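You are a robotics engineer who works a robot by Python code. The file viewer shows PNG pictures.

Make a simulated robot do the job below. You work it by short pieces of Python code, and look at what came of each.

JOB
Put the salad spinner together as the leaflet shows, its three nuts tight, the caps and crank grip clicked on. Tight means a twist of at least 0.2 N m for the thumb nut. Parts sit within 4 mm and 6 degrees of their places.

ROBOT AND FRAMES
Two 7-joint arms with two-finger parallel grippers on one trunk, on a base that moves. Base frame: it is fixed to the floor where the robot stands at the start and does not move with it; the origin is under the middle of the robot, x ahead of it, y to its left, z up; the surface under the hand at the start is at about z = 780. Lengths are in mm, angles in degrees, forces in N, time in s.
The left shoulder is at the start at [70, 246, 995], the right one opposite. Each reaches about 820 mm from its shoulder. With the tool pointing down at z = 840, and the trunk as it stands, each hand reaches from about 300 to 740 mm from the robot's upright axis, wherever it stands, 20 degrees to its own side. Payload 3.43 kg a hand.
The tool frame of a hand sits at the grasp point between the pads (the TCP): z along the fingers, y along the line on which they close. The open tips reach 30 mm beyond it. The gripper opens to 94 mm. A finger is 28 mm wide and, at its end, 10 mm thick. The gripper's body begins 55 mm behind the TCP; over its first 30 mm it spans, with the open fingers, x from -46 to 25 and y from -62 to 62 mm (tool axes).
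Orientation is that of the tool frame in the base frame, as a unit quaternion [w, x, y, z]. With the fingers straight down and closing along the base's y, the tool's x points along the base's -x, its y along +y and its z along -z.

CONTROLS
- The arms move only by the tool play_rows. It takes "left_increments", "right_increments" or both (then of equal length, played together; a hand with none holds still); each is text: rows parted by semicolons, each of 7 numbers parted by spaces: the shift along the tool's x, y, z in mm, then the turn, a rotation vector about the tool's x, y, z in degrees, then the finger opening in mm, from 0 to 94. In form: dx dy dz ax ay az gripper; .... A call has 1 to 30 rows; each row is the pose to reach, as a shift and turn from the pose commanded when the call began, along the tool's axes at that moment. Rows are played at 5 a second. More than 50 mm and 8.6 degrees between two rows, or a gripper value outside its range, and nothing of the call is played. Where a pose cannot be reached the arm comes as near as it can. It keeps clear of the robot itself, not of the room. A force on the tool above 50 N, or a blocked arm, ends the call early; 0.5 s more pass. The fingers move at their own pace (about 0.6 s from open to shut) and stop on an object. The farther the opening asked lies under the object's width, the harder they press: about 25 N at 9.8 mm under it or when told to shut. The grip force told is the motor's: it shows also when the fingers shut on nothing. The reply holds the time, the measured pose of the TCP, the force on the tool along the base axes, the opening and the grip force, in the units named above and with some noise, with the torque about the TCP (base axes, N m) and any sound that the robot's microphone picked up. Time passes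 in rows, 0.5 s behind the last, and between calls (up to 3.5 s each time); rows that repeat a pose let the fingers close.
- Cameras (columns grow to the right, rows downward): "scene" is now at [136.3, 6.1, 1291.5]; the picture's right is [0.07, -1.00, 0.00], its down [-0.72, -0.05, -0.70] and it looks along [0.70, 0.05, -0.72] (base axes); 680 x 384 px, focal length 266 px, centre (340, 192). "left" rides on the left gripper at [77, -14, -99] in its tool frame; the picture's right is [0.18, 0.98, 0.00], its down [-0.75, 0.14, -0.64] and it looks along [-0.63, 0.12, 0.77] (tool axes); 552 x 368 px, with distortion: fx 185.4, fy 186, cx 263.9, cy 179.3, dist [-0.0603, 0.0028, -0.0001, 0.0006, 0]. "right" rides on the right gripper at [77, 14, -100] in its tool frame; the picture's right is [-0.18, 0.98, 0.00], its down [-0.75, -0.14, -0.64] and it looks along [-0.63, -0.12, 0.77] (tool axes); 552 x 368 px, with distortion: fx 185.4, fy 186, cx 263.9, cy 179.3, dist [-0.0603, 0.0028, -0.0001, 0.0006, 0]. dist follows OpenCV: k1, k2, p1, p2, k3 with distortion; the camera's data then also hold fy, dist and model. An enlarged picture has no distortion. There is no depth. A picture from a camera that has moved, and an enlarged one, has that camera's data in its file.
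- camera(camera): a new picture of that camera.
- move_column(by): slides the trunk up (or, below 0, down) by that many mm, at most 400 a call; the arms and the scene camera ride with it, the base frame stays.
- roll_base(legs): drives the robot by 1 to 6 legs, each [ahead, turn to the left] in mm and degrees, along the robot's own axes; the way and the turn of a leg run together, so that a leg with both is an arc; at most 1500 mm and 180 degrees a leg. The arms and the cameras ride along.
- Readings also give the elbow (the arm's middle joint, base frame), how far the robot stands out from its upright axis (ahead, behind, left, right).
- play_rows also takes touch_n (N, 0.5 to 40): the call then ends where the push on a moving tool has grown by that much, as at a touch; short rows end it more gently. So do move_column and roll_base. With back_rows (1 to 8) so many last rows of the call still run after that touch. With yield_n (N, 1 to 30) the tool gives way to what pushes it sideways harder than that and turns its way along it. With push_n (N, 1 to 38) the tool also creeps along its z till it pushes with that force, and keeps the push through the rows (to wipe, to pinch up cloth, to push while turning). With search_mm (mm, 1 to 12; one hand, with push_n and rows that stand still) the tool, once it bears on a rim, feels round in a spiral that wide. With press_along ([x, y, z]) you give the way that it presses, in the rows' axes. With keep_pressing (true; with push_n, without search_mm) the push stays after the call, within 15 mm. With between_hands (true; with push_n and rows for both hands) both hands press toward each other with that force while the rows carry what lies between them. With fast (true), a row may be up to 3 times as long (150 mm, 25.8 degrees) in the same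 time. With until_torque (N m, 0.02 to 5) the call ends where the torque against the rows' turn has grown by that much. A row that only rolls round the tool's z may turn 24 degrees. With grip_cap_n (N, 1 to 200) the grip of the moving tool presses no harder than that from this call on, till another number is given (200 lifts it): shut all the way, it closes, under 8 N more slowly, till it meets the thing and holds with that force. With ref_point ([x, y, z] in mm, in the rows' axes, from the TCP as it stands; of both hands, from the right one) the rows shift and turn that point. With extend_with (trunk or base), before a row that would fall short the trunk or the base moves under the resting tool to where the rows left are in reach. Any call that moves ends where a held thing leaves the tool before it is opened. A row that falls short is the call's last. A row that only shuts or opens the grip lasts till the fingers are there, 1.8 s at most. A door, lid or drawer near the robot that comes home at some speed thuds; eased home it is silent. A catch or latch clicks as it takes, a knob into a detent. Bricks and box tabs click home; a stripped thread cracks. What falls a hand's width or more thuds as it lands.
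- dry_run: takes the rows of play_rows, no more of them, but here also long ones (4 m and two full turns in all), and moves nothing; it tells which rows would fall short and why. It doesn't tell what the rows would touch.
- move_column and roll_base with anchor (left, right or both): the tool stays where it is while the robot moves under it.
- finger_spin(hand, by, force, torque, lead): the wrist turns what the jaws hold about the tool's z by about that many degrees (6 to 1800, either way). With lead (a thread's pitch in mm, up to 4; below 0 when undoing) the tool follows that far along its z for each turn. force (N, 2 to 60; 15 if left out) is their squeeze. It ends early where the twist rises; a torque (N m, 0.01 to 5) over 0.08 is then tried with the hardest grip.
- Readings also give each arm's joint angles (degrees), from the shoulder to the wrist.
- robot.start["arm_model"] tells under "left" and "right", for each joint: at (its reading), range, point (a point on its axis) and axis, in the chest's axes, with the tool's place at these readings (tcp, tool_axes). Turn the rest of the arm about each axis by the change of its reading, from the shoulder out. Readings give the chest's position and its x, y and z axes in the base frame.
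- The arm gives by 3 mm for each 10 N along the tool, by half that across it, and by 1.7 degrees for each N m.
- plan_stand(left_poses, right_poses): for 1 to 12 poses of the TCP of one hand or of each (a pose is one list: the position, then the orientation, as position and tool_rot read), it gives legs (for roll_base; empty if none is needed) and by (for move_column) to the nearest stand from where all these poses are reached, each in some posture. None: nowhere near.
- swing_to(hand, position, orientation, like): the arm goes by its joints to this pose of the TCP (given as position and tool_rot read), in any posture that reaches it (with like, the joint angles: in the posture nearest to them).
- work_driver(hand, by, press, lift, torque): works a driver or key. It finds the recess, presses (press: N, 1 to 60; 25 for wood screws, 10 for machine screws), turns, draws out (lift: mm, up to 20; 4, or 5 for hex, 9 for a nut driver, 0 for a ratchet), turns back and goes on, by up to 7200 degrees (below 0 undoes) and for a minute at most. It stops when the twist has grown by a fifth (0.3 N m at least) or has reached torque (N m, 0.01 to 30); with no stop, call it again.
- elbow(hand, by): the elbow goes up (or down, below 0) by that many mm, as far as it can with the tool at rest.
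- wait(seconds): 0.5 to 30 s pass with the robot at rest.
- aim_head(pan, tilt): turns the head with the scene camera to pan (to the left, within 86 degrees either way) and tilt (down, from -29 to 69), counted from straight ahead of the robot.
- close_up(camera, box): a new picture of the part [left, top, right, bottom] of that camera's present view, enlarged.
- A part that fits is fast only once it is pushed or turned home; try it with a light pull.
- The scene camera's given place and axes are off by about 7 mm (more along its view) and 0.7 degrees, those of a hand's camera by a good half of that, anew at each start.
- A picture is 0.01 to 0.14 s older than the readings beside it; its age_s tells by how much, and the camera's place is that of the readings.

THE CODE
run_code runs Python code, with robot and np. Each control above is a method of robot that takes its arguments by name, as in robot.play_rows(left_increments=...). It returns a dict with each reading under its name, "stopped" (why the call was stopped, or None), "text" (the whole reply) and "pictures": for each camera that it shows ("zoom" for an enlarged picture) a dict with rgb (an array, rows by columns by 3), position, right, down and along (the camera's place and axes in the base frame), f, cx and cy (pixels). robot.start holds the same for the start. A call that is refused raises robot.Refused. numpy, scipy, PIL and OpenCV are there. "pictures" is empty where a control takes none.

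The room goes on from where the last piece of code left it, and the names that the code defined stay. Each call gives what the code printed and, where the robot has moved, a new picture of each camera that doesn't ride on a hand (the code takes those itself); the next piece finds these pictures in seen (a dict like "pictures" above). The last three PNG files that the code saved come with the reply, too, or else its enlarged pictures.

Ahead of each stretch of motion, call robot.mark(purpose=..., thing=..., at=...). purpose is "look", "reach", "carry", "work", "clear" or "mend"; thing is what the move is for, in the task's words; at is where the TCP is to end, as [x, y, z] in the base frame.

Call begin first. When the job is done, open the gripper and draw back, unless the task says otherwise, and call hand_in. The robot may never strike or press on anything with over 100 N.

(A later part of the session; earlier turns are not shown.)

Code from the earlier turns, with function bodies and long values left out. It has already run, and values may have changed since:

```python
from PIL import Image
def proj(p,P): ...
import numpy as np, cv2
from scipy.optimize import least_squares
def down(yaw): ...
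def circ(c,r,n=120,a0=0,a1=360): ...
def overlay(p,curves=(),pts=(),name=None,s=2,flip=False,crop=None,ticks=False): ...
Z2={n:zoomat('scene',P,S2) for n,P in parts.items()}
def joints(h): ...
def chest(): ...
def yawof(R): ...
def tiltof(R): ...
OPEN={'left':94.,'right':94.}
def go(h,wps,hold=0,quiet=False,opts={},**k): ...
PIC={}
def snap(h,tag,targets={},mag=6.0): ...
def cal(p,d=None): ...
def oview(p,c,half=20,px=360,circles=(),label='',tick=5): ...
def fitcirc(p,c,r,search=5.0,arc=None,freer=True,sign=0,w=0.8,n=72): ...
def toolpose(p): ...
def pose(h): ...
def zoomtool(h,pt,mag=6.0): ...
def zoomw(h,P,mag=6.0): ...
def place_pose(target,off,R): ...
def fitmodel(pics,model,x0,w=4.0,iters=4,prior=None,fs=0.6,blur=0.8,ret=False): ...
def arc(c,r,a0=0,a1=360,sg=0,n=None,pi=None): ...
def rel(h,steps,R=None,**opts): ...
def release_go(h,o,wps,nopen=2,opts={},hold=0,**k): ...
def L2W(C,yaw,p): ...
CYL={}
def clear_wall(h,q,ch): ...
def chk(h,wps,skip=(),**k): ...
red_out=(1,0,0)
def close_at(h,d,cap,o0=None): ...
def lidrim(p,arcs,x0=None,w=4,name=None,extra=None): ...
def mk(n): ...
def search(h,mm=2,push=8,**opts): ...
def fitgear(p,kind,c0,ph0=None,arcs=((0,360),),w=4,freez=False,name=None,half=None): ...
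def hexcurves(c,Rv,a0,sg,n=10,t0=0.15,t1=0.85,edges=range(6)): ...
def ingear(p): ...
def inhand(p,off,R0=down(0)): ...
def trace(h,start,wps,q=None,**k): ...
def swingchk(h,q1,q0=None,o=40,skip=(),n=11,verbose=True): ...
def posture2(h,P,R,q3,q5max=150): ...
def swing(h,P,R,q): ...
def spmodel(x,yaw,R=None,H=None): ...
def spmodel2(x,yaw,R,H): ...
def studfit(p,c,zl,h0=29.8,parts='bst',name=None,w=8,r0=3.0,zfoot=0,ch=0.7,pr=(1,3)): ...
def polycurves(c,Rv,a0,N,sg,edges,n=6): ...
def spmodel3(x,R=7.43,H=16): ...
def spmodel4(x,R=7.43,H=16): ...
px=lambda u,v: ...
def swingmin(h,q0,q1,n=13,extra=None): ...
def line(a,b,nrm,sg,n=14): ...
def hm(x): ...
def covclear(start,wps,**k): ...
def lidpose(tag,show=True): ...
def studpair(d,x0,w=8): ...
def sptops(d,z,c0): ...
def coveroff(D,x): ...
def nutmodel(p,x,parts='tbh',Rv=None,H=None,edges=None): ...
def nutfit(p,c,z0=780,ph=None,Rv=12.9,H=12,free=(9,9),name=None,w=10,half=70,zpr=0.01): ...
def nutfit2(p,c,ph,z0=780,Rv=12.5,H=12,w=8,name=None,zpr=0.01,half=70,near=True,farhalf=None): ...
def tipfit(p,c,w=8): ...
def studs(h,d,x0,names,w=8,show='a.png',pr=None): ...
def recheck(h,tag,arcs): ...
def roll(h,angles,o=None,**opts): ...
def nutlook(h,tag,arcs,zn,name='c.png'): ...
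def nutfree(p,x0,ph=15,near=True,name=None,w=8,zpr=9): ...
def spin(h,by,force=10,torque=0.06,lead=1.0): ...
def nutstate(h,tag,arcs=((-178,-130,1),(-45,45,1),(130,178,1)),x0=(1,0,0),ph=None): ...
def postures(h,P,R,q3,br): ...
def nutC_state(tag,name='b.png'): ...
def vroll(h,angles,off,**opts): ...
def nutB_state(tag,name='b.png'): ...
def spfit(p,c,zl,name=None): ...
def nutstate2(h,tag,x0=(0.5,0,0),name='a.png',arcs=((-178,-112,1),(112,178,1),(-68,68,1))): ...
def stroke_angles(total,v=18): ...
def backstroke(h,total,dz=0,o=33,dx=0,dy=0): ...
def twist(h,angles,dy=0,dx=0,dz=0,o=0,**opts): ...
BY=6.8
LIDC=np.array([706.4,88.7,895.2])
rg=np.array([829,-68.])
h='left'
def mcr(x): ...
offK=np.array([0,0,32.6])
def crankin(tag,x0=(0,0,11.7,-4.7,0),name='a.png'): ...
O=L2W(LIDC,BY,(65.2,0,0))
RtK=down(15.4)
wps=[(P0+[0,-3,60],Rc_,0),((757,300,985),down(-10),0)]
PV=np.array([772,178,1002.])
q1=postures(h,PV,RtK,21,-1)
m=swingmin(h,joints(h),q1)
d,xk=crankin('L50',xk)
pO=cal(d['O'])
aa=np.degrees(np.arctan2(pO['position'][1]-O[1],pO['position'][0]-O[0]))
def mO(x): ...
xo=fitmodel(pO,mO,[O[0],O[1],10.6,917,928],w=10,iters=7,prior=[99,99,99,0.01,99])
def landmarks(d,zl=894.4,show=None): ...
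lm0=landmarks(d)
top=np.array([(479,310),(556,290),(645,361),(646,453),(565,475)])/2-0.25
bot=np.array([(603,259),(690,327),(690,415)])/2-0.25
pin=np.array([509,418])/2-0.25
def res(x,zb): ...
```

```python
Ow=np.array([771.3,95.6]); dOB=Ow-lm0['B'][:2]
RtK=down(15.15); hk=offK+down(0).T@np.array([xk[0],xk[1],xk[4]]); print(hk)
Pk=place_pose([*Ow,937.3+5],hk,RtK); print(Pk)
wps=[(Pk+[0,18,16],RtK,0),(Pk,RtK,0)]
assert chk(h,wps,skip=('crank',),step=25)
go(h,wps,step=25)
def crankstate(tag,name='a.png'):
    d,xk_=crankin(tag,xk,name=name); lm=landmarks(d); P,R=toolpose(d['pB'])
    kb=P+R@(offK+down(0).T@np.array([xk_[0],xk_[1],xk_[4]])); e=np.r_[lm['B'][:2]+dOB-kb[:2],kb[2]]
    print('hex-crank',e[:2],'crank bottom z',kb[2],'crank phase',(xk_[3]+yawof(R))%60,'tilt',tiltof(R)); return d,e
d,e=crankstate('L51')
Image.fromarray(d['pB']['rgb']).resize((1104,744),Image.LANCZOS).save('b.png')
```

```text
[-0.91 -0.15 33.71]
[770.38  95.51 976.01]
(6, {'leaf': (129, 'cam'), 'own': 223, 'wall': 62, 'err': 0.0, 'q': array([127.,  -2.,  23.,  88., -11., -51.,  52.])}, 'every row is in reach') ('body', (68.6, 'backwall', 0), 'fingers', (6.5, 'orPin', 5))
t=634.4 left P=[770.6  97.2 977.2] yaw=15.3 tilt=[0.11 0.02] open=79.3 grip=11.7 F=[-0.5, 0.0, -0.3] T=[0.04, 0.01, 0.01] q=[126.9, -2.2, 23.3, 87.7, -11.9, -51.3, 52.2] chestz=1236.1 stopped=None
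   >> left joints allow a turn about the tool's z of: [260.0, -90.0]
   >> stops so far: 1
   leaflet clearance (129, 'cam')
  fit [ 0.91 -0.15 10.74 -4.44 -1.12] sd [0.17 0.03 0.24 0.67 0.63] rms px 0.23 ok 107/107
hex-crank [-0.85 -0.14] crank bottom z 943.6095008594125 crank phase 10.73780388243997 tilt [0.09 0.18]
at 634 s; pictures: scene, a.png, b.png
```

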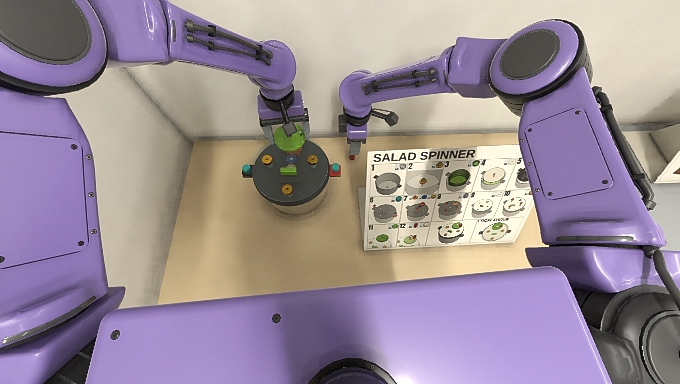

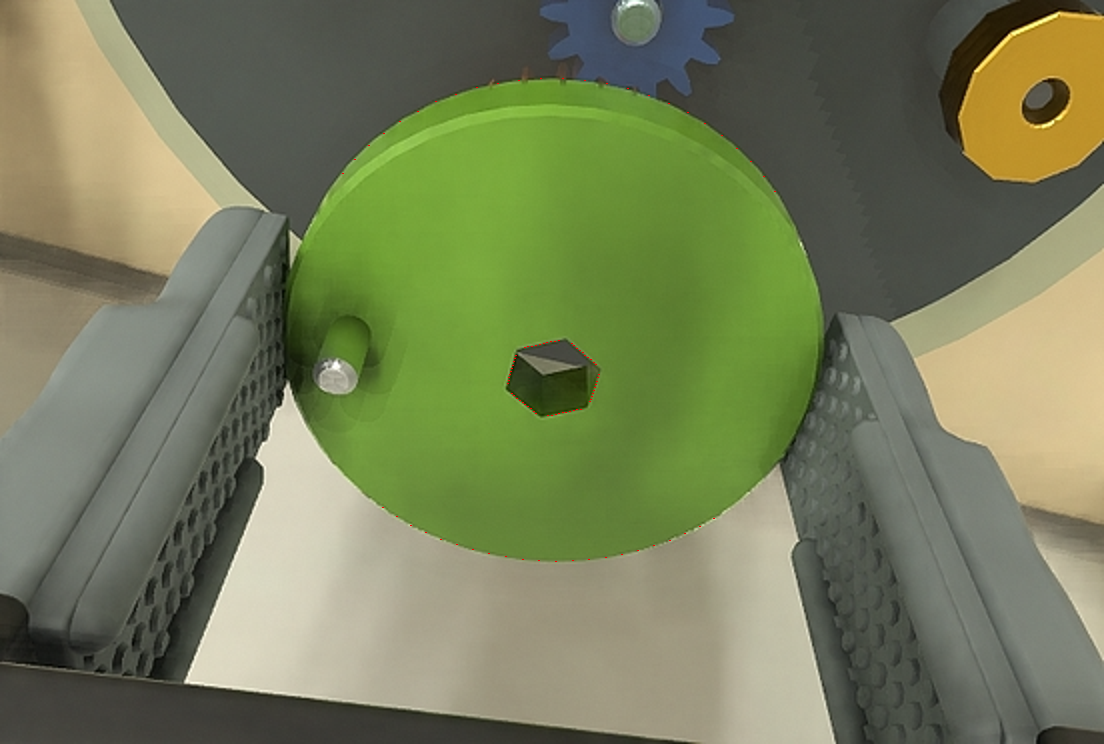

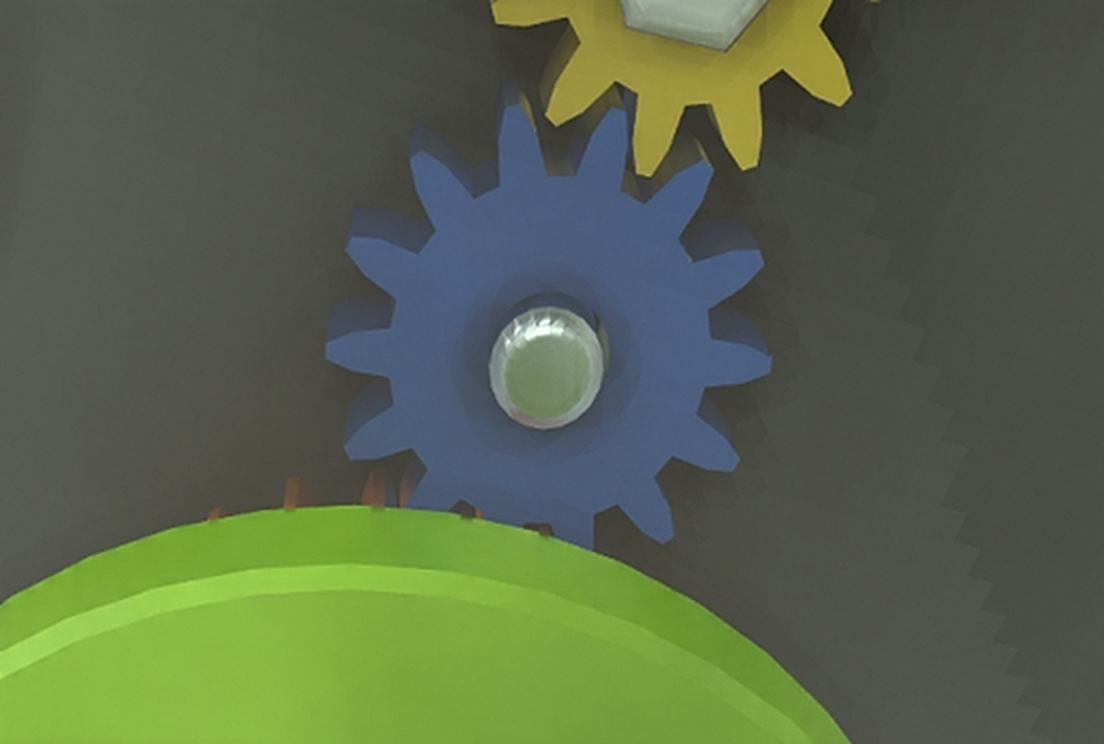

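```python
r=rel(h,[(-0.8,-0.15,-z) for z in (2,5,8,11,13,15,17,19,21,23,25,27,29,31)],touch_n=3)
d,e=crankstate('L52')
Image.fromarray(d['hex']['rgb']).resize((1104,744),Image.LANCZOS).save('b.png')
```

```text
t=637.5 left P=[768.2  95.7 949.8] yaw=15.3 tilt=[0.11 0.02] open=79.3 grip=12.4 F=[0.0, 0.5, 1.4] T=[0.0, 0.03, 0.01] q=[123.7, -3.3, 22.1, 86.8, -13.1, -48.1, 51.5] chestz=1236.1 stopped=stopped in row 13 (left hand): the force on the tool changed by as much as was asked; the commanded pose now lies on the row's line, as far along as the tool got
   >> left joints allow a turn about the tool's z of: [260.0, -90.0]
   >> stops so far: 1
   >> stopped in row 13 (left hand): the force on the tool changed by as much as was asked; the commanded pose now lies on the row's line, as far along as the tool got
  fit [ 0.96 -0.15 10.67 -4.56 -1.27] sd [0.17 0.04 0.25 0.71 0.65] rms px 0.27 ok 101/107
hex-crank [ 0.68 -0.62] crank bottom z 916.2871393804986 crank phase 10.746894191639301 tilt [0.09 0.07]
at 638 s; pictures: scene, a.png, b.png
```

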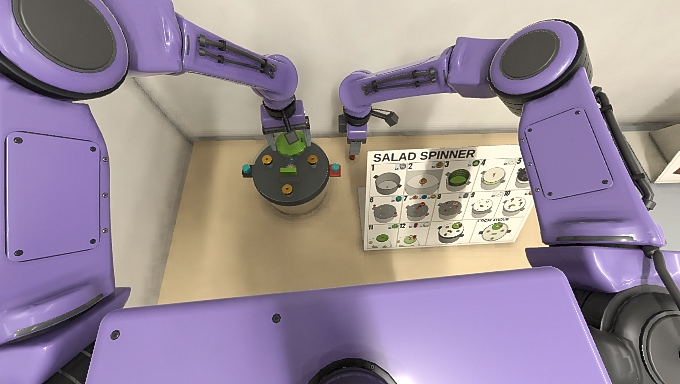

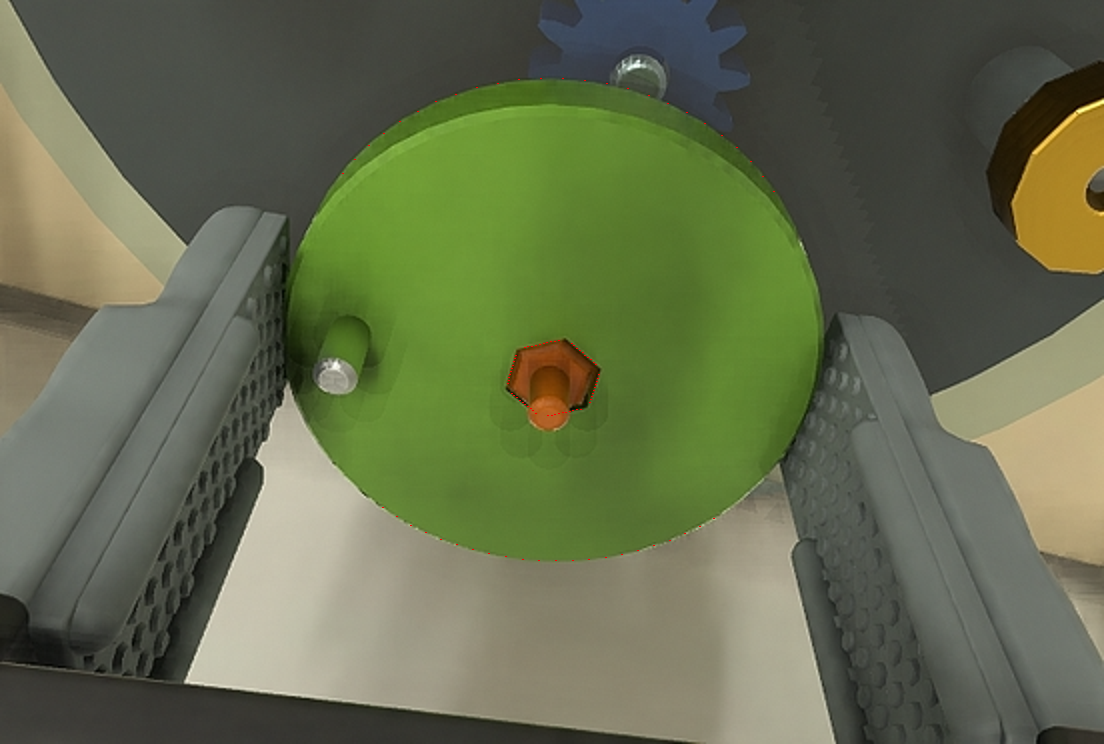

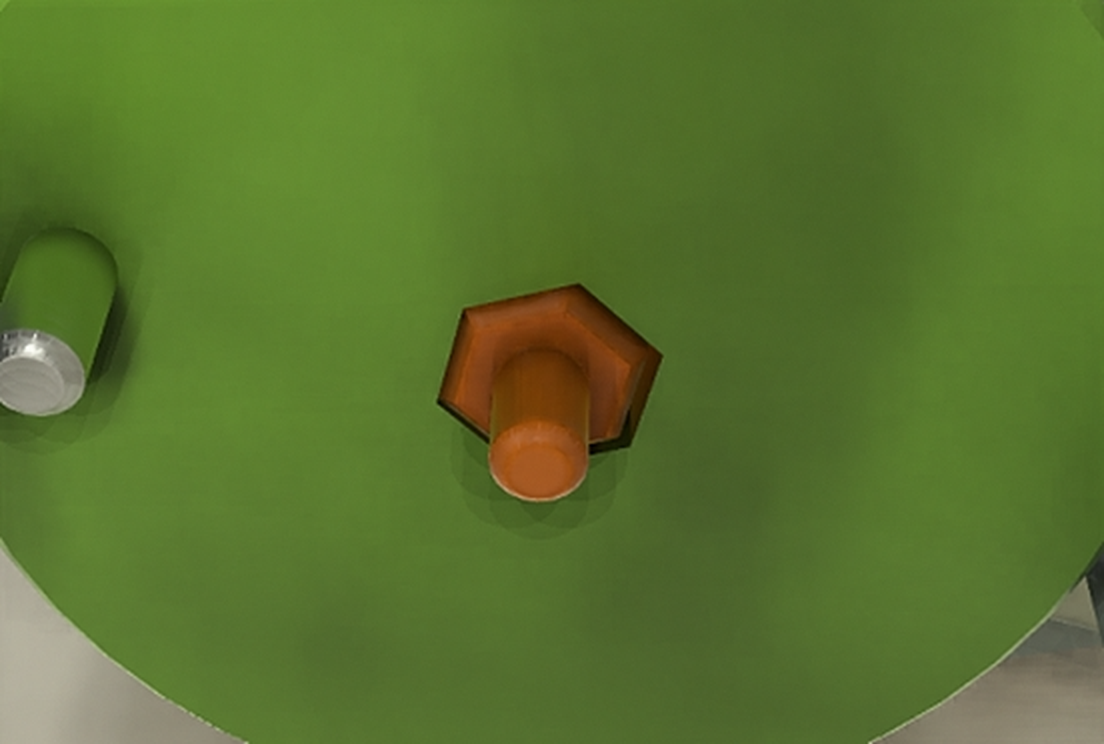

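```python
z=robot.close_up(camera='scene',box=[425,205,535,255]); Image.fromarray(z['pictures']['zoom']['rgb']).resize((1320,600),Image.LANCZOS).save('a.png')
z=robot.close_up(camera='scene',box=[360,210,440,255]); Image.fromarray(z['pictures']['zoom']['rgb']).resize((1280,720),Image.LANCZOS).save('b.png')
print([k for k in PIC.keys()][:40]); print(Z2.keys())
```

```text
['L1', 'R1', 'L2', 'R2', 'S3', 'R3', 'L3', 'S4', 'R4', 'R5', 'L4', 'R6', 'R7', 'R8', 'R9', 'R10', 'R11', 'S5', 'L5', 'L6', 'L7', 'L8', 'L9', 'L10', 'S6', 'R12', 'R13', 'S7', 'S8', 'R14', 'L11', 'L11b', 'S9', 'L12', 'S10', 'L13', 'S11', 'R15', 'R16', 'R17']
dict_keys(['nutL', 'blue', 'crank', 'nutC', 'yellow', 'spacer', 'white', 'teal', 'red', 'lid', 'lidR', 'lidB', 'cover', 'tabL', 'tabR', 'basket', 'basketF', 'basketN', 'nutL2'])
at 638 s; pictures: a.png, b.png
```

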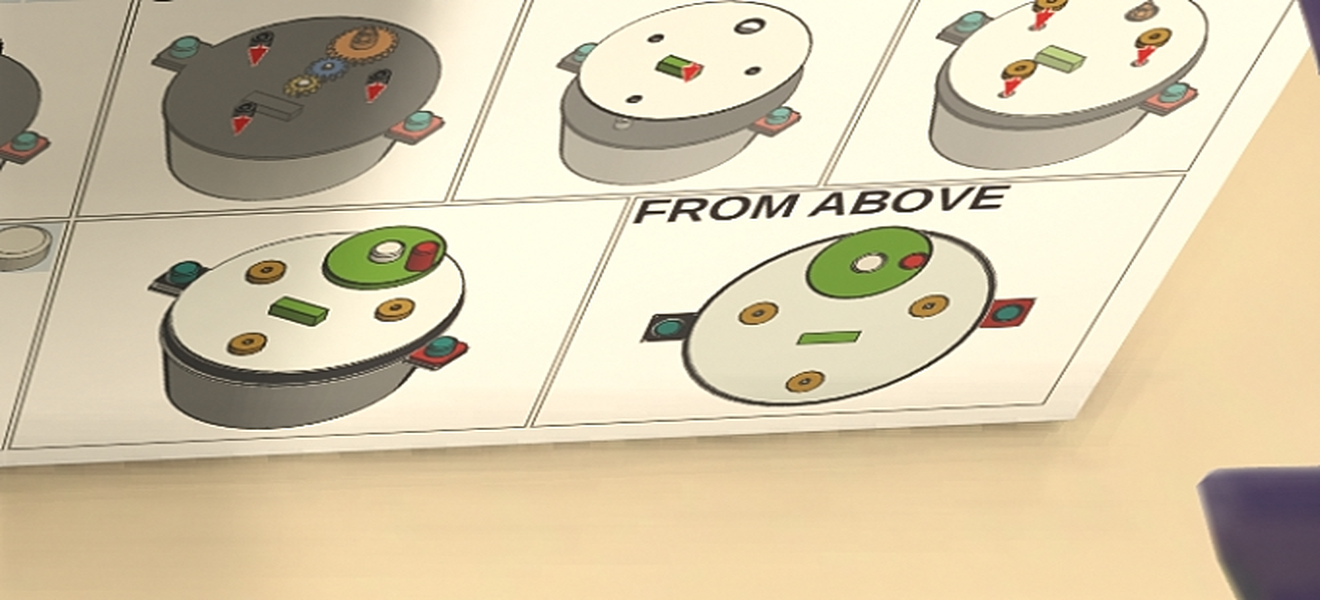

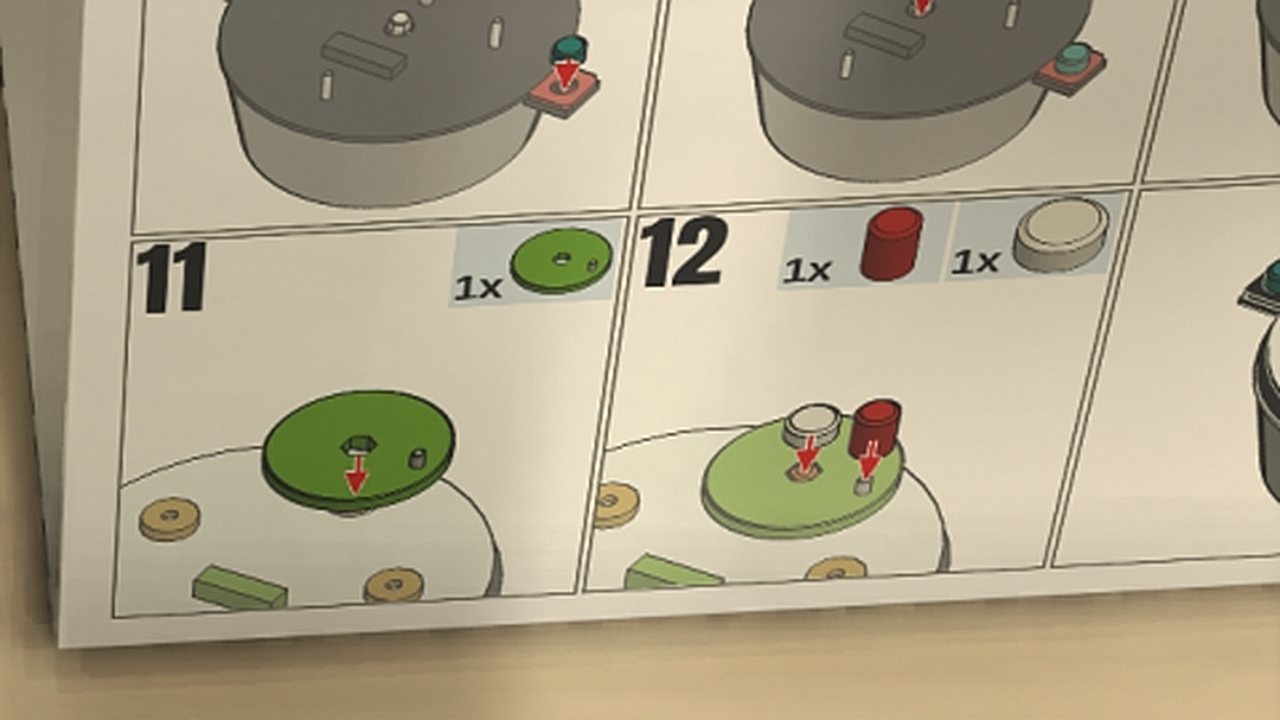

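```python
h='left'; P0,R0=pose(h)
wps=[(P0+[0,0,48],down(13),92),((745,262,1012),down(13),92)]
OPEN[h]=92; print(chk(h,wps,skip=('crank','orange','orHub','orHex','orPin','cover'))); trace(h,(P0,R0),wps); OPEN[h]=0
robot.mark(purpose='work',thing='crank (set its pin toward the red tab)',at=[float(v) for v in P0])
roll(h,[1.2,2.4],until_torque=0.15)
robot.mark(purpose='clear',thing='crank',at=[745,262,1012])
release_go(h,92,wps,nopen=2)
print('wall',clear_wall(h,joints(h),chest()))
d=snap(h,'L53'); d['O']=zoomw(h,O+[0,0,32],5)
Image.fromarray(d['O']['rgb']).resize((1104,744),Image.LANCZOS).save('b.png')
```

```text
(8, {'leaf': (128, 'cam'), 'own': 221, 'wall': 75, 'err': 0.0, 'q': array([135.,  19.,  14.,  94., -17., -55.,  36.])}, 'every row is in reach') ('body', (82.2, 'backwall', 1), 'fingers', (18.5, 'nutL', 0))
True
    [770.  96. 965.] [125.  -3.  23.  87. -12. -50.  51.] 226 (128, 'cam') 75 0.0
    [769. 103. 990.] [129.  -1.  24.  89. -12. -53.  50.] 221 (142, 'cam') 75 0.0
    [ 765.  132. 1001.] [131.   4.  22.  91. -13. -53.  47.] 221 (174, 'cam') 75 0.0
    [ 760.  164. 1004.] [132.   7.  20.  93. -14. -53.  45.] 225 (204, 'body') 75 0.0
    [ 755.  195. 1006.] [133.  11.  18.  94. -15. -54.  42.] 229 (233, 'body') 75 0.0
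    [ 750.  227. 1009.] [134.  15.  16.  94. -16. -54.  39.] 236 (263, 'body') 76 0.0
    [ 747.  251. 1011.] [134.  17.  15.  94. -17. -55.  37.] 241 (286, 'body') 76 0.0
    [ 745.  262. 1012.] [135.  19.  14.  94. -17. -55.  36.] 244 (296, 'body') 76 0.0
t=638.4 left P=[768.5  95.7 949.8] yaw=12.9 tilt=[-0.14  0.21] open=79.3 grip=11.6 F=[0.7, 0.1, -0.2] T=[0.02, -0.01, 0.01] q=[123.5, -3.0, 22.5, 86.7, -13.8, -48.4, 49.6] chestz=1236.1 stopped=None
   >> left joints allow a turn about the tool's z of: [260.0, -90.0]
   >> stops so far: 1
t=641.2 left P=[ 741.4  260.8 1012.9] yaw=12.9 tilt=[-0.13  0.1 ] open=91.9 grip=0.0 F=[-0.6, 0.4, 0.7] T=[-0.05, 0.01, -0.02] q=[135.4, 18.3, 13.3, 94.6, -17.0, -54.5, 35.4] chestz=1235.6 stopped=None
   >> left joints allow a turn about the tool's z of: [240.0, -180.0]
   >> stops so far: 1
   leaflet clearance (295, 'body')
wall 79
at 641 s; pictures: scene, b.png
```

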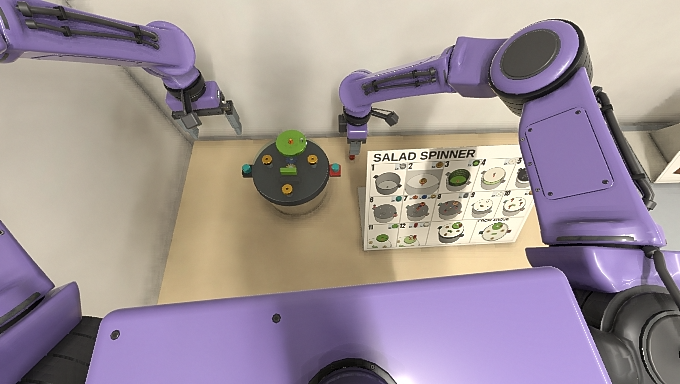

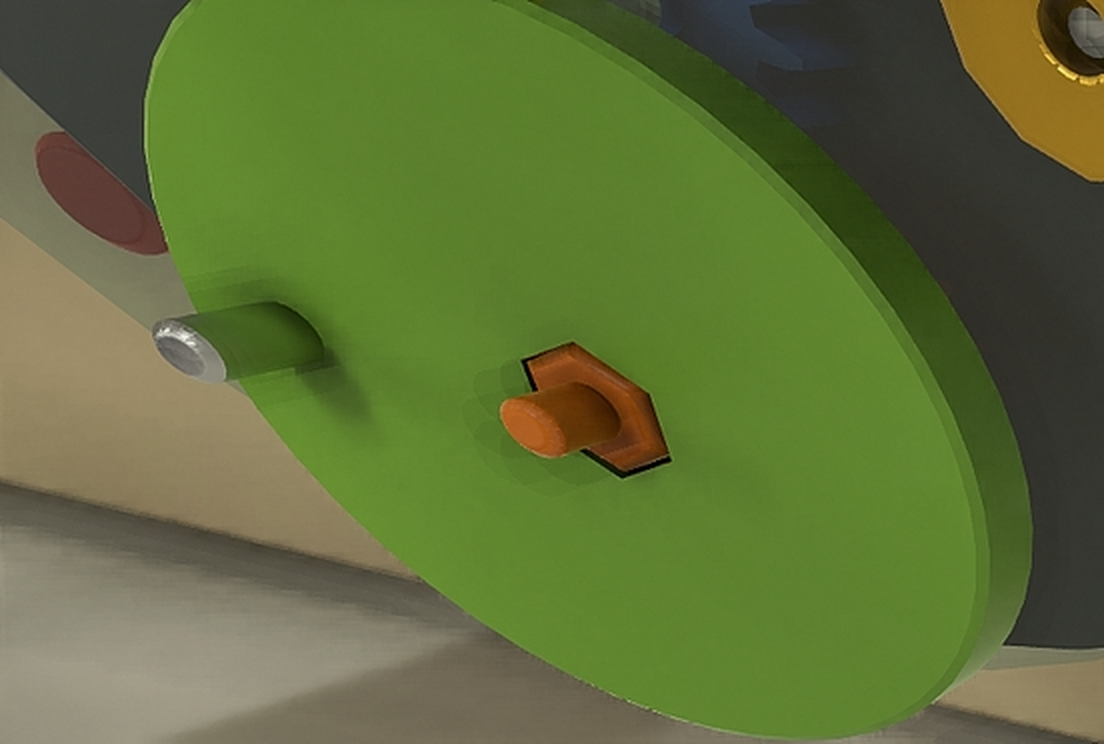

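```python
h='right'; d=snap(h,'R55'); d['red']=zoomw(h,(*rg,800),6); pr_=cal(d['red']); pr2=cal(PIC['R53']['red'])
print(red_out)
def mred(p,x,pi=None,z0=780):
    a=np.degrees(np.arctan2(p['position'][1]-x[1],p['position'][0]-x[0])); out=[]
    out.append(arc((x[0],x[1],z0+0.2),x[2],a-70,a+70,red_out,n=30,pi=pi))
    for s_ in (-1,1):
        D=np.hypot(*(p['position'][:2]-x[:2])); t=np.degrees(np.arccos(x[2]/D))
        e=np.array([np.cos(np.radians(a+s_*t)),np.sin(np.radians(a+s_*t)),0]); zz=np.linspace(z0+2,x[3]-4,14)
        out.append((np.c_[np.full(14,x[0]),np.full(14,x[1]),zz]+x[2]*e,np.tile(e,(14,1)),red_out,pi))
    out.append(arc((x[0],x[1],x[3]-2),x[2],a+105,a+255,red_out,n=30,pi=pi))
    return out
xr=fitmodel([pr_],lambda x:mred(pr_,x,0),[829,-68,9,816],w=22,iters=8)
overlay(pr_,[np.concatenate([v[0] for v in mred(pr_,xr)])],name='a.png',s=2)
xr2=fitmodel([pr2],lambda x:mred(pr2,x,0),xr,w=18,iters=8)
overlay(pr2,[np.concatenate([v[0] for v in mred(pr2,xr2)])],name='b.png',s=2)
```

```text
(1, 0, 0)
  fit [832.22 -63.86  10.65 805.86] sd [0.04 0.11 0.05 0.34] rms px 0.43 ok 56/88
  fit [836.91 -65.28  12.59 802.25] sd [0.13 0.05 0.05 0.3 ] rms px 0.40 ok 59/88
at 641 s; pictures: a.png, b.png
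```

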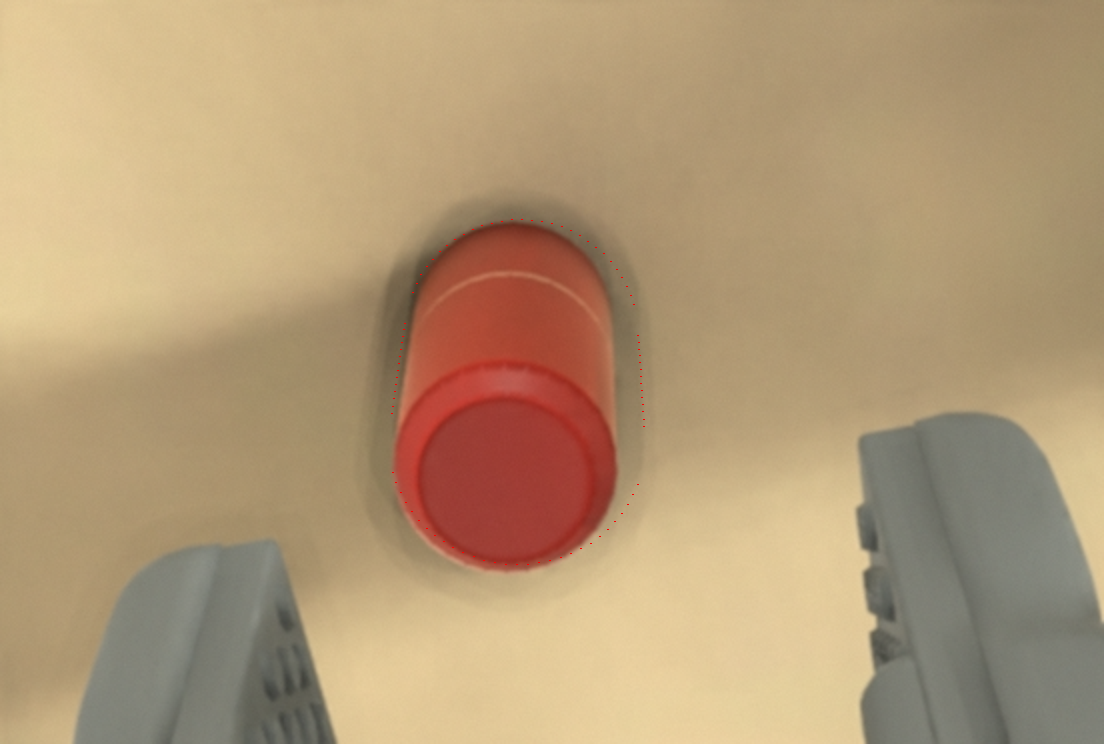

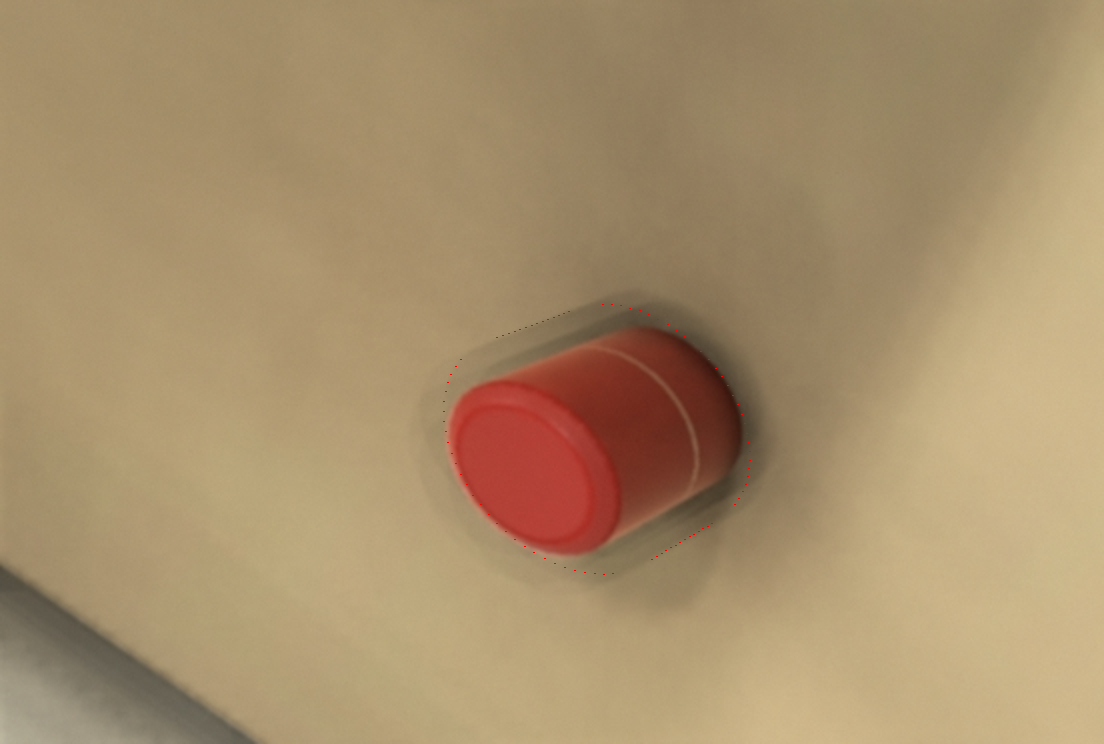

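```python
GO=(-0.6,1,0)
def mred(p,x,pi=None,z0=780,parts='bst'):
    a=np.degrees(np.arctan2(p['position'][1]-x[1],p['position'][0]-x[0])); out=[]
    if 'b' in parts: out.append(arc((x[0],x[1],z0+0.2),x[2],a-70,a+70,GO,n=30,pi=pi))
    if 's' in parts:
      for s_ in (-1,1):
        D=np.hypot(*(p['position'][:2]-x[:2])); t=np.degrees(np.arccos(x[2]/D))
        e=np.array([np.cos(np.radians(a+s_*t)),np.sin(np.radians(a+s_*t)),0]); zz=np.linspace(z0+2,x[3]-4,14)
        out.append((np.c_[np.full(14,x[0]),np.full(14,x[1]),zz]+x[2]*e,np.tile(e,(14,1)),GO,pi))
    out.append(arc((x[0],x[1],x[3]-2),x[2],a+105,a+255,GO,n=30,pi=pi))
    return out
xr=fitmodel([pr_],lambda x:mred(pr_,x,0),[833,-65,9,810],w=14,iters=8)
overlay(pr_,[np.concatenate([v[0] for v in mred(pr_,xr)])],name='a.png',s=2)
xr2=fitmodel([pr2],lambda x:mred(pr2,x,0),xr,w=14,iters=8)
overlay(pr2,[np.concatenate([v[0] for v in mred(pr2,xr2)])],name='b.png',s=2)
```

```text
fit [832.84 -65.61   8.76 814.15] sd [0.04 0.08 0.05 0.28] rms px 0.32 ok 82/88
  fit [833.08 -64.43   8.74 813.99] sd [0.09 0.04 0.05 0.22] rms px 0.28 ok 87/88
at 641 s; pictures: a.png, b.png
```

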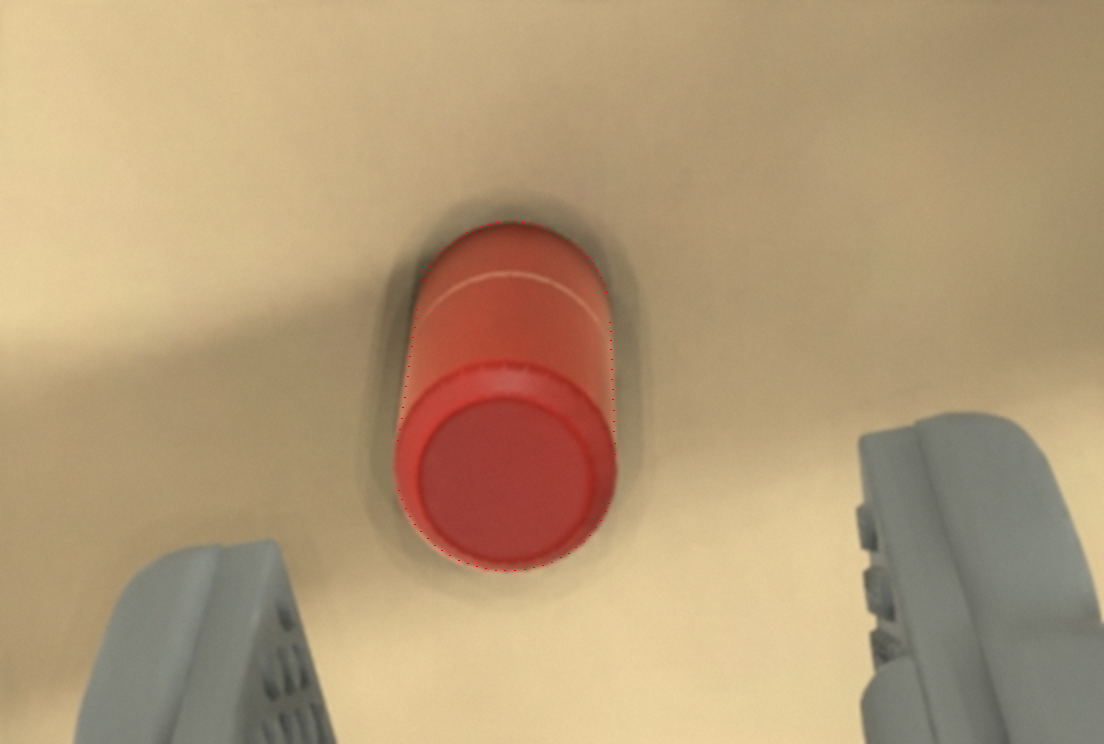

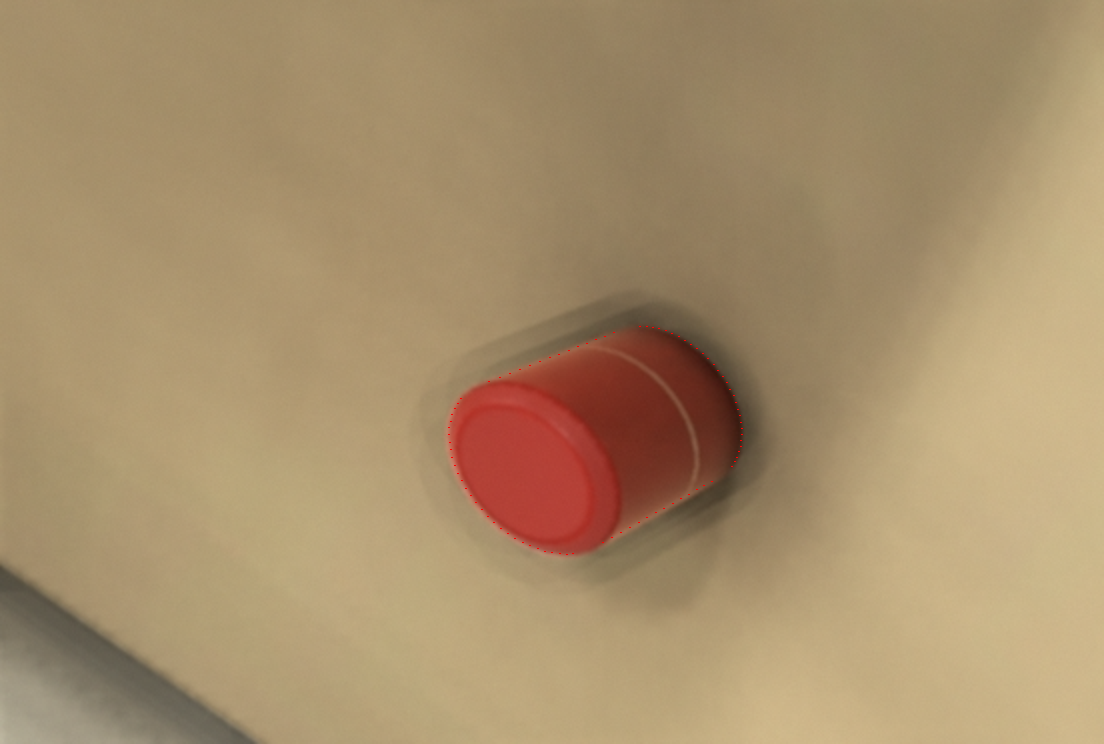

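```python
rg=np.array([832.9,-65.5]); CYL['red']=(*rg,9,780,814); CYL['crank']=(771.3,95.8,40,917,929)
Rr=down(97); Pg=np.array([rg[0]+0.1,rg[1]-0.6,818.])
robot.mark(purpose='reach',thing='crank grip',at=[float(v) for v in Pg])
wps=[(Pg+[0,0,38],Rr,34),(Pg,Rr,30)]
print(chk(h,wps,skip=('red',),step=14,blend=15))
r=go(h,wps,step=14,blend=15,opts=dict(touch_n=4))
print('wall',clear_wall(h,joints(h),chest()))
d=snap(h,'R56'); d['red']=zoomw(h,(*rg,798),4.5); pr_=cal(d['red'])
xr=fitmodel([pr_],lambda x:mred(pr_,x,0),[*rg,8.8,814],w=14,iters=8)
overlay(pr_,[np.concatenate([v[0] for v in mred(pr_,xr)])],name='a.png',s=2)
P,R=toolpose(d['red']); print('in tool',R.T@(np.array([xr[0],xr[1],780])-P))
```

```text
(7, {'leaf': (40, 'fore'), 'own': 263, 'wall': 23, 'err': 0.0, 'q': array([ 91.,   4.,  40.,  62., -45., -57., -25.])}, 'every row is in reach') ('body', (38.6, 'tab', 5), 'fingers', (57.2, 'tab', 0))
True
t=644.2 right P=[832.3 -67.2 818.1] yaw=97.1 tilt=[-0.32 -0.02] open=30.4 grip=0.0 F=[0.4, 0.3, 0.0] T=[0.02, -0.02, 0.0] q=[91.5, 4.0, 39.4, 62.2, -43.8, -56.0, -25.4] chestz=1235.6 stopped=None
   >> right joints allow a turn about the tool's z of: [230.0, -160.0]
   >> stops so far: 1
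   leaflet clearance (40, 'fore')
wall 24
  fit [833.48 -66.72   8.57 814.36] sd [0.04 0.09 0.06 0.21] rms px 0.48 ok 77/88
in tool [ 0.06  0.16 37.82]
at 644 s; pictures: scene, a.png
```

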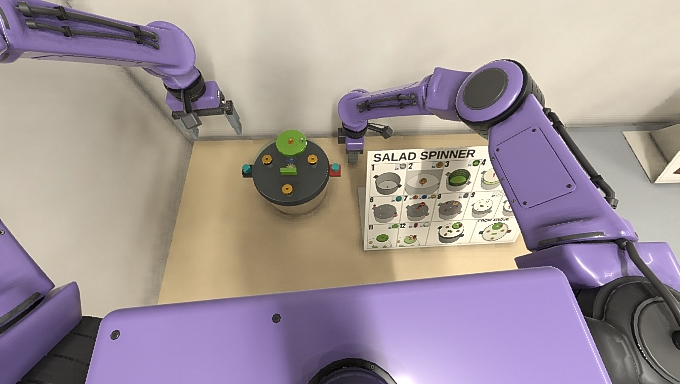

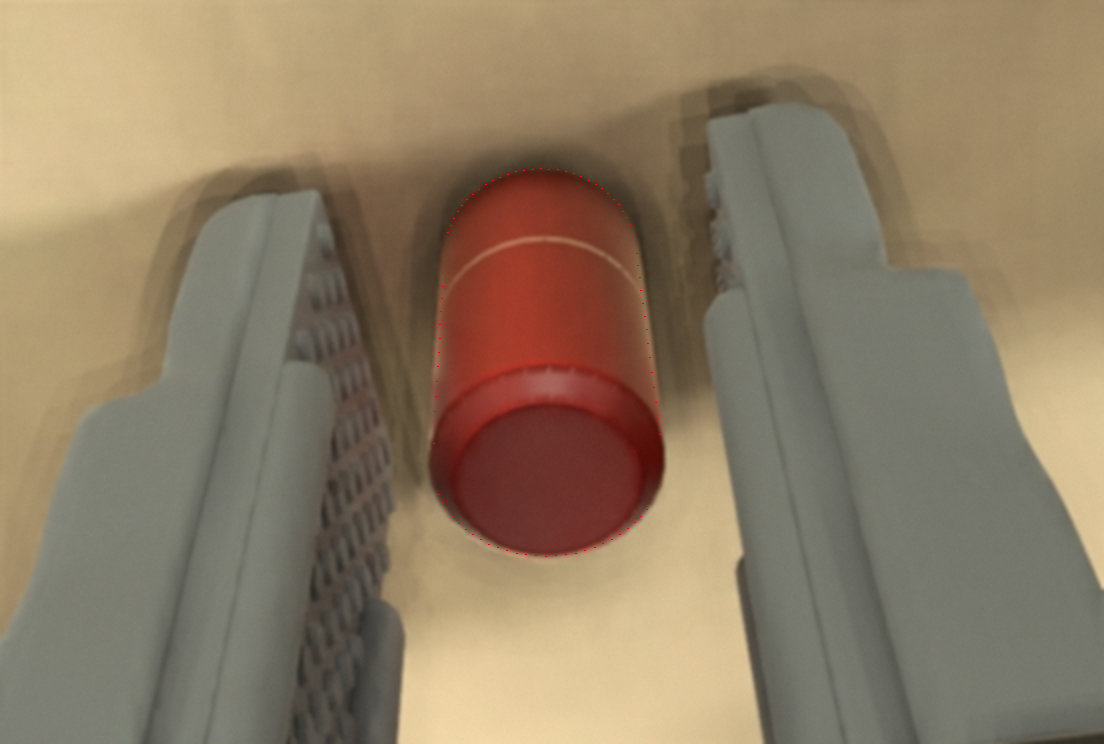

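```python
close_at(h,(0,0,0),6)
offG=np.array([0,0,37.8])
def redin(x0=(0,0,8.8,34.3),name='a.png',p=None):
    p=p or zoomtool(h,(0,0,22),4.5); g=inhand(p,offG)
    def m(x):
        a=np.degrees(np.arctan2(g['position'][1]-x[1],g['position'][0]-x[0]))
        return [arc((x[0],x[1],0.2),8.8,a-65,a+65,GO,n=30),arc((x[2],x[3],32.3),8.8,a+125,a+235,GO,n=30)]
    x=fitmodel(g,m,[x0[0],x0[1],x0[0],x0[1]],w=12,iters=7); overlay(g,[np.concatenate([v[0] for v in m(x)])],name=name,s=2); return x
xg=redin()
P0,R0=pose(h); pinK=np.array([775.6,66.1,940.]); PtG=place_pose(pinK+[0,0,28],offG,Rr)
wps=[(P0+[-2,0,60],Rr,0),((818,-50,985),Rr,0),((790,30,1014),Rr,0),(PtG,Rr,0)]
print(chk(h,wps,skip=('red',))); qe=trace(h,(P0,R0),wps); qe=trace(h,(PtG,Rr),[(PtG-[0,0,39],Rr,0)],q=qe)
```

```text
t=645.7 right P=[832.  -67.  818.1] yaw=97.1 tilt=[-0.32 -0.02] open=17.5 grip=5.6 F=[-0.2, 0.5, 0.7] T=[0.03, 0.03, -0.02] q=[91.5, 3.9, 39.3, 62.2, -43.8, -56.0, -25.4] chestz=1235.6 stopped=None
   >> left_mean force: [-0.13, 0.06, 0.07]
   >> right_mean force: [0.01, -0.05, -0.17]
   >> right joints allow a turn about the tool's z of: [230.0, -160.0]
   >> stops so far: 1
  fit [ 0.07  0.05 -0.45  0.47] sd [0.05 0.09 0.06 0.13] rms px 0.22 ok 50/60
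(10, {'leaf': (49, 'fore'), 'own': 238, 'wall': 23, 'err': 0.0, 'q': array([112.,  -8.,  49.,  66., -27., -75.,  -8.])}, 'every row is in reach') ('body', (39.4, 'tab', 0), 'fingers', (38.9, 'orPin', 9))
True
    [833. -66. 833.] [ 94.   5.  40.  64. -43. -57. -25.] 266 (49, 'fore') 23 0.0
    [832. -66. 863.] [ 98.   6.  40.  69. -42. -58. -23.] 265 (65, 'fore') 25 0.0
    [829. -63. 897.] [103.   7.  41.  73. -41. -60. -21.] 263 (80, 'wrist') 27 0.0
    [825. -58. 930.] [108.   8.  42.  76. -39. -63. -19.] 258 (65, 'body') 30 0.0
    [820. -50. 963.] [112.   8.  43.  78. -36. -66. -17.] 253 (60, 'body') 34 0.0
    [811. -30. 989.] [114.   6.  45.  78. -33. -69. -15.] 247 (68, 'body') 40 0.0
    [ 801.   -0. 1003.] [115.   2.  47.  76. -30. -72. -13.] 244 (86, 'cam') 46 0.0
    [ 789.   31. 1010.] [114.  -3.  48.  72. -28. -74. -11.] 241 (89, 'cam') 53 0.0
    [ 780.   55. 1008.] [113.  -6.  49.  68. -27. -75.  -9.] 239 (93, 'cam') 58 0.0
    [ 776.   66. 1006.] [112.  -8.  49.  66. -27. -75.  -8.] 238 (95, 'cam') 61 0.0
    [776.  66. 993.] [111.  -9.  49.  66. -28. -74.  -9.] 240 (89, 'cam') 61 0.0
    [776.  66. 980.] [109.  -9.  48.  65. -29. -73.  -9.] 241 (84, 'cam') 61 0.0
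    [776.  66. 967.] [108.  -9.  47.  65. -30. -72.  -9.] 242 (79, 'cam') 61 0.0
at 646 s; pictures: scene, a.png
```

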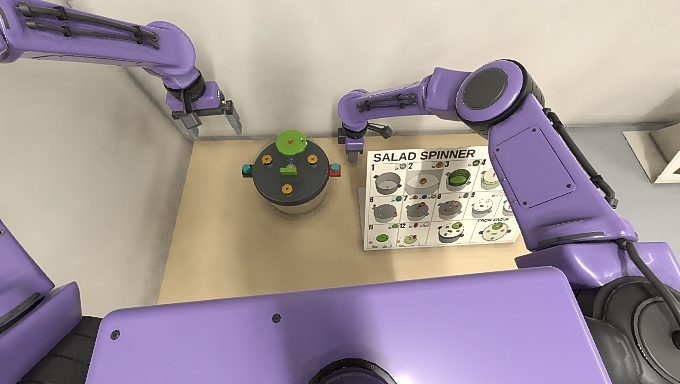

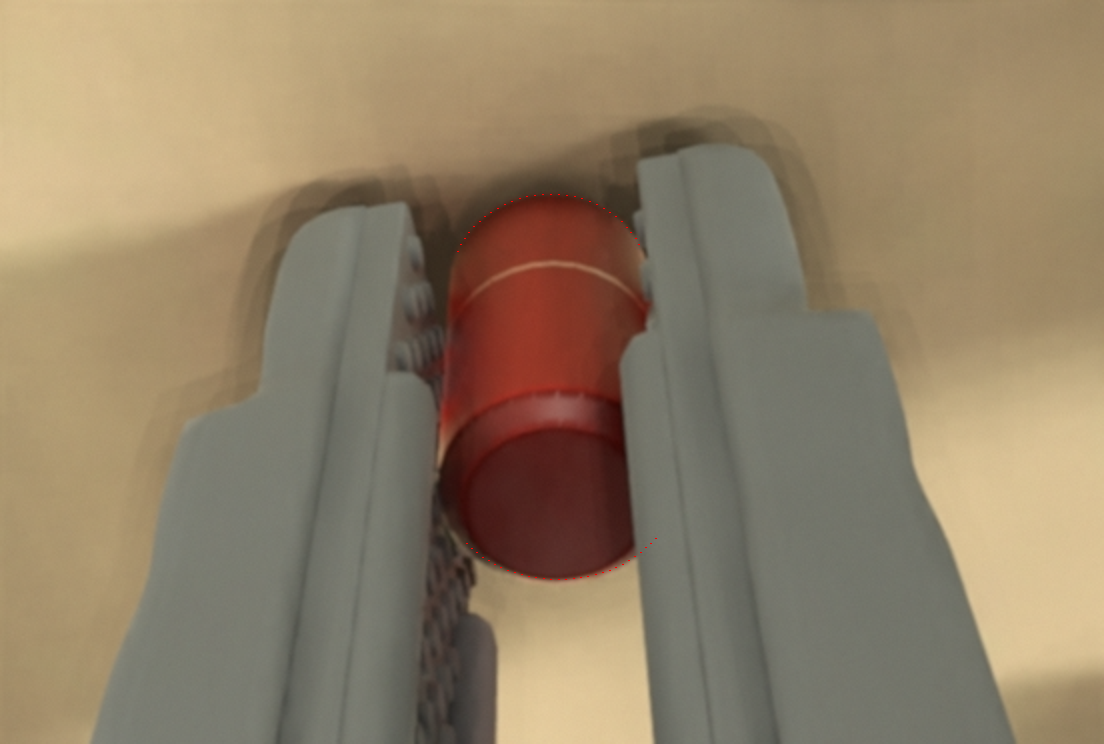

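```python
robot.mark(purpose='carry',thing='crank grip',at=[775.6,66.1,967])
go(h,wps,opts=dict(grip_cap_n=12))
xg=redin()
d=snap(h,'R57'); d['pin']=zoomw(h,pinK-[0,0,4],6)
dl=snap('left','L54'); dl['pin']=zoomw('left',pinK+[0,0,10],6)
Image.fromarray(d['pin']['rgb']).resize((1104,744),Image.LANCZOS).save('b.png')
Image.fromarray(dl['pin']['rgb']).resize((1104,744),Image.LANCZOS).save('c.png')
```

```text
t=648.2 right P=[ 773.8   66.5 1005.1] yaw=97.0 tilt=[ 0.09 -0.08] open=16.9 grip=11.6 F=[0.1, -0.4, -0.3] T=[-0.05, 0.01, -0.03] q=[112.3, -7.6, 49.7, 67.6, -28.0, -74.7, -7.7] chestz=1236.1 stopped=None
   >> right joints allow a turn about the tool's z of: [100.0, -190.0]
   >> stops so far: 1
   leaflet clearance (92, 'cam')
  fit [ 0.08 -0.   -0.38  0.15] sd [0.05 0.07 0.05 0.13] rms px 0.24 ok 56/60
at 648 s; pictures: scene, a.png, b.png, c.png
```

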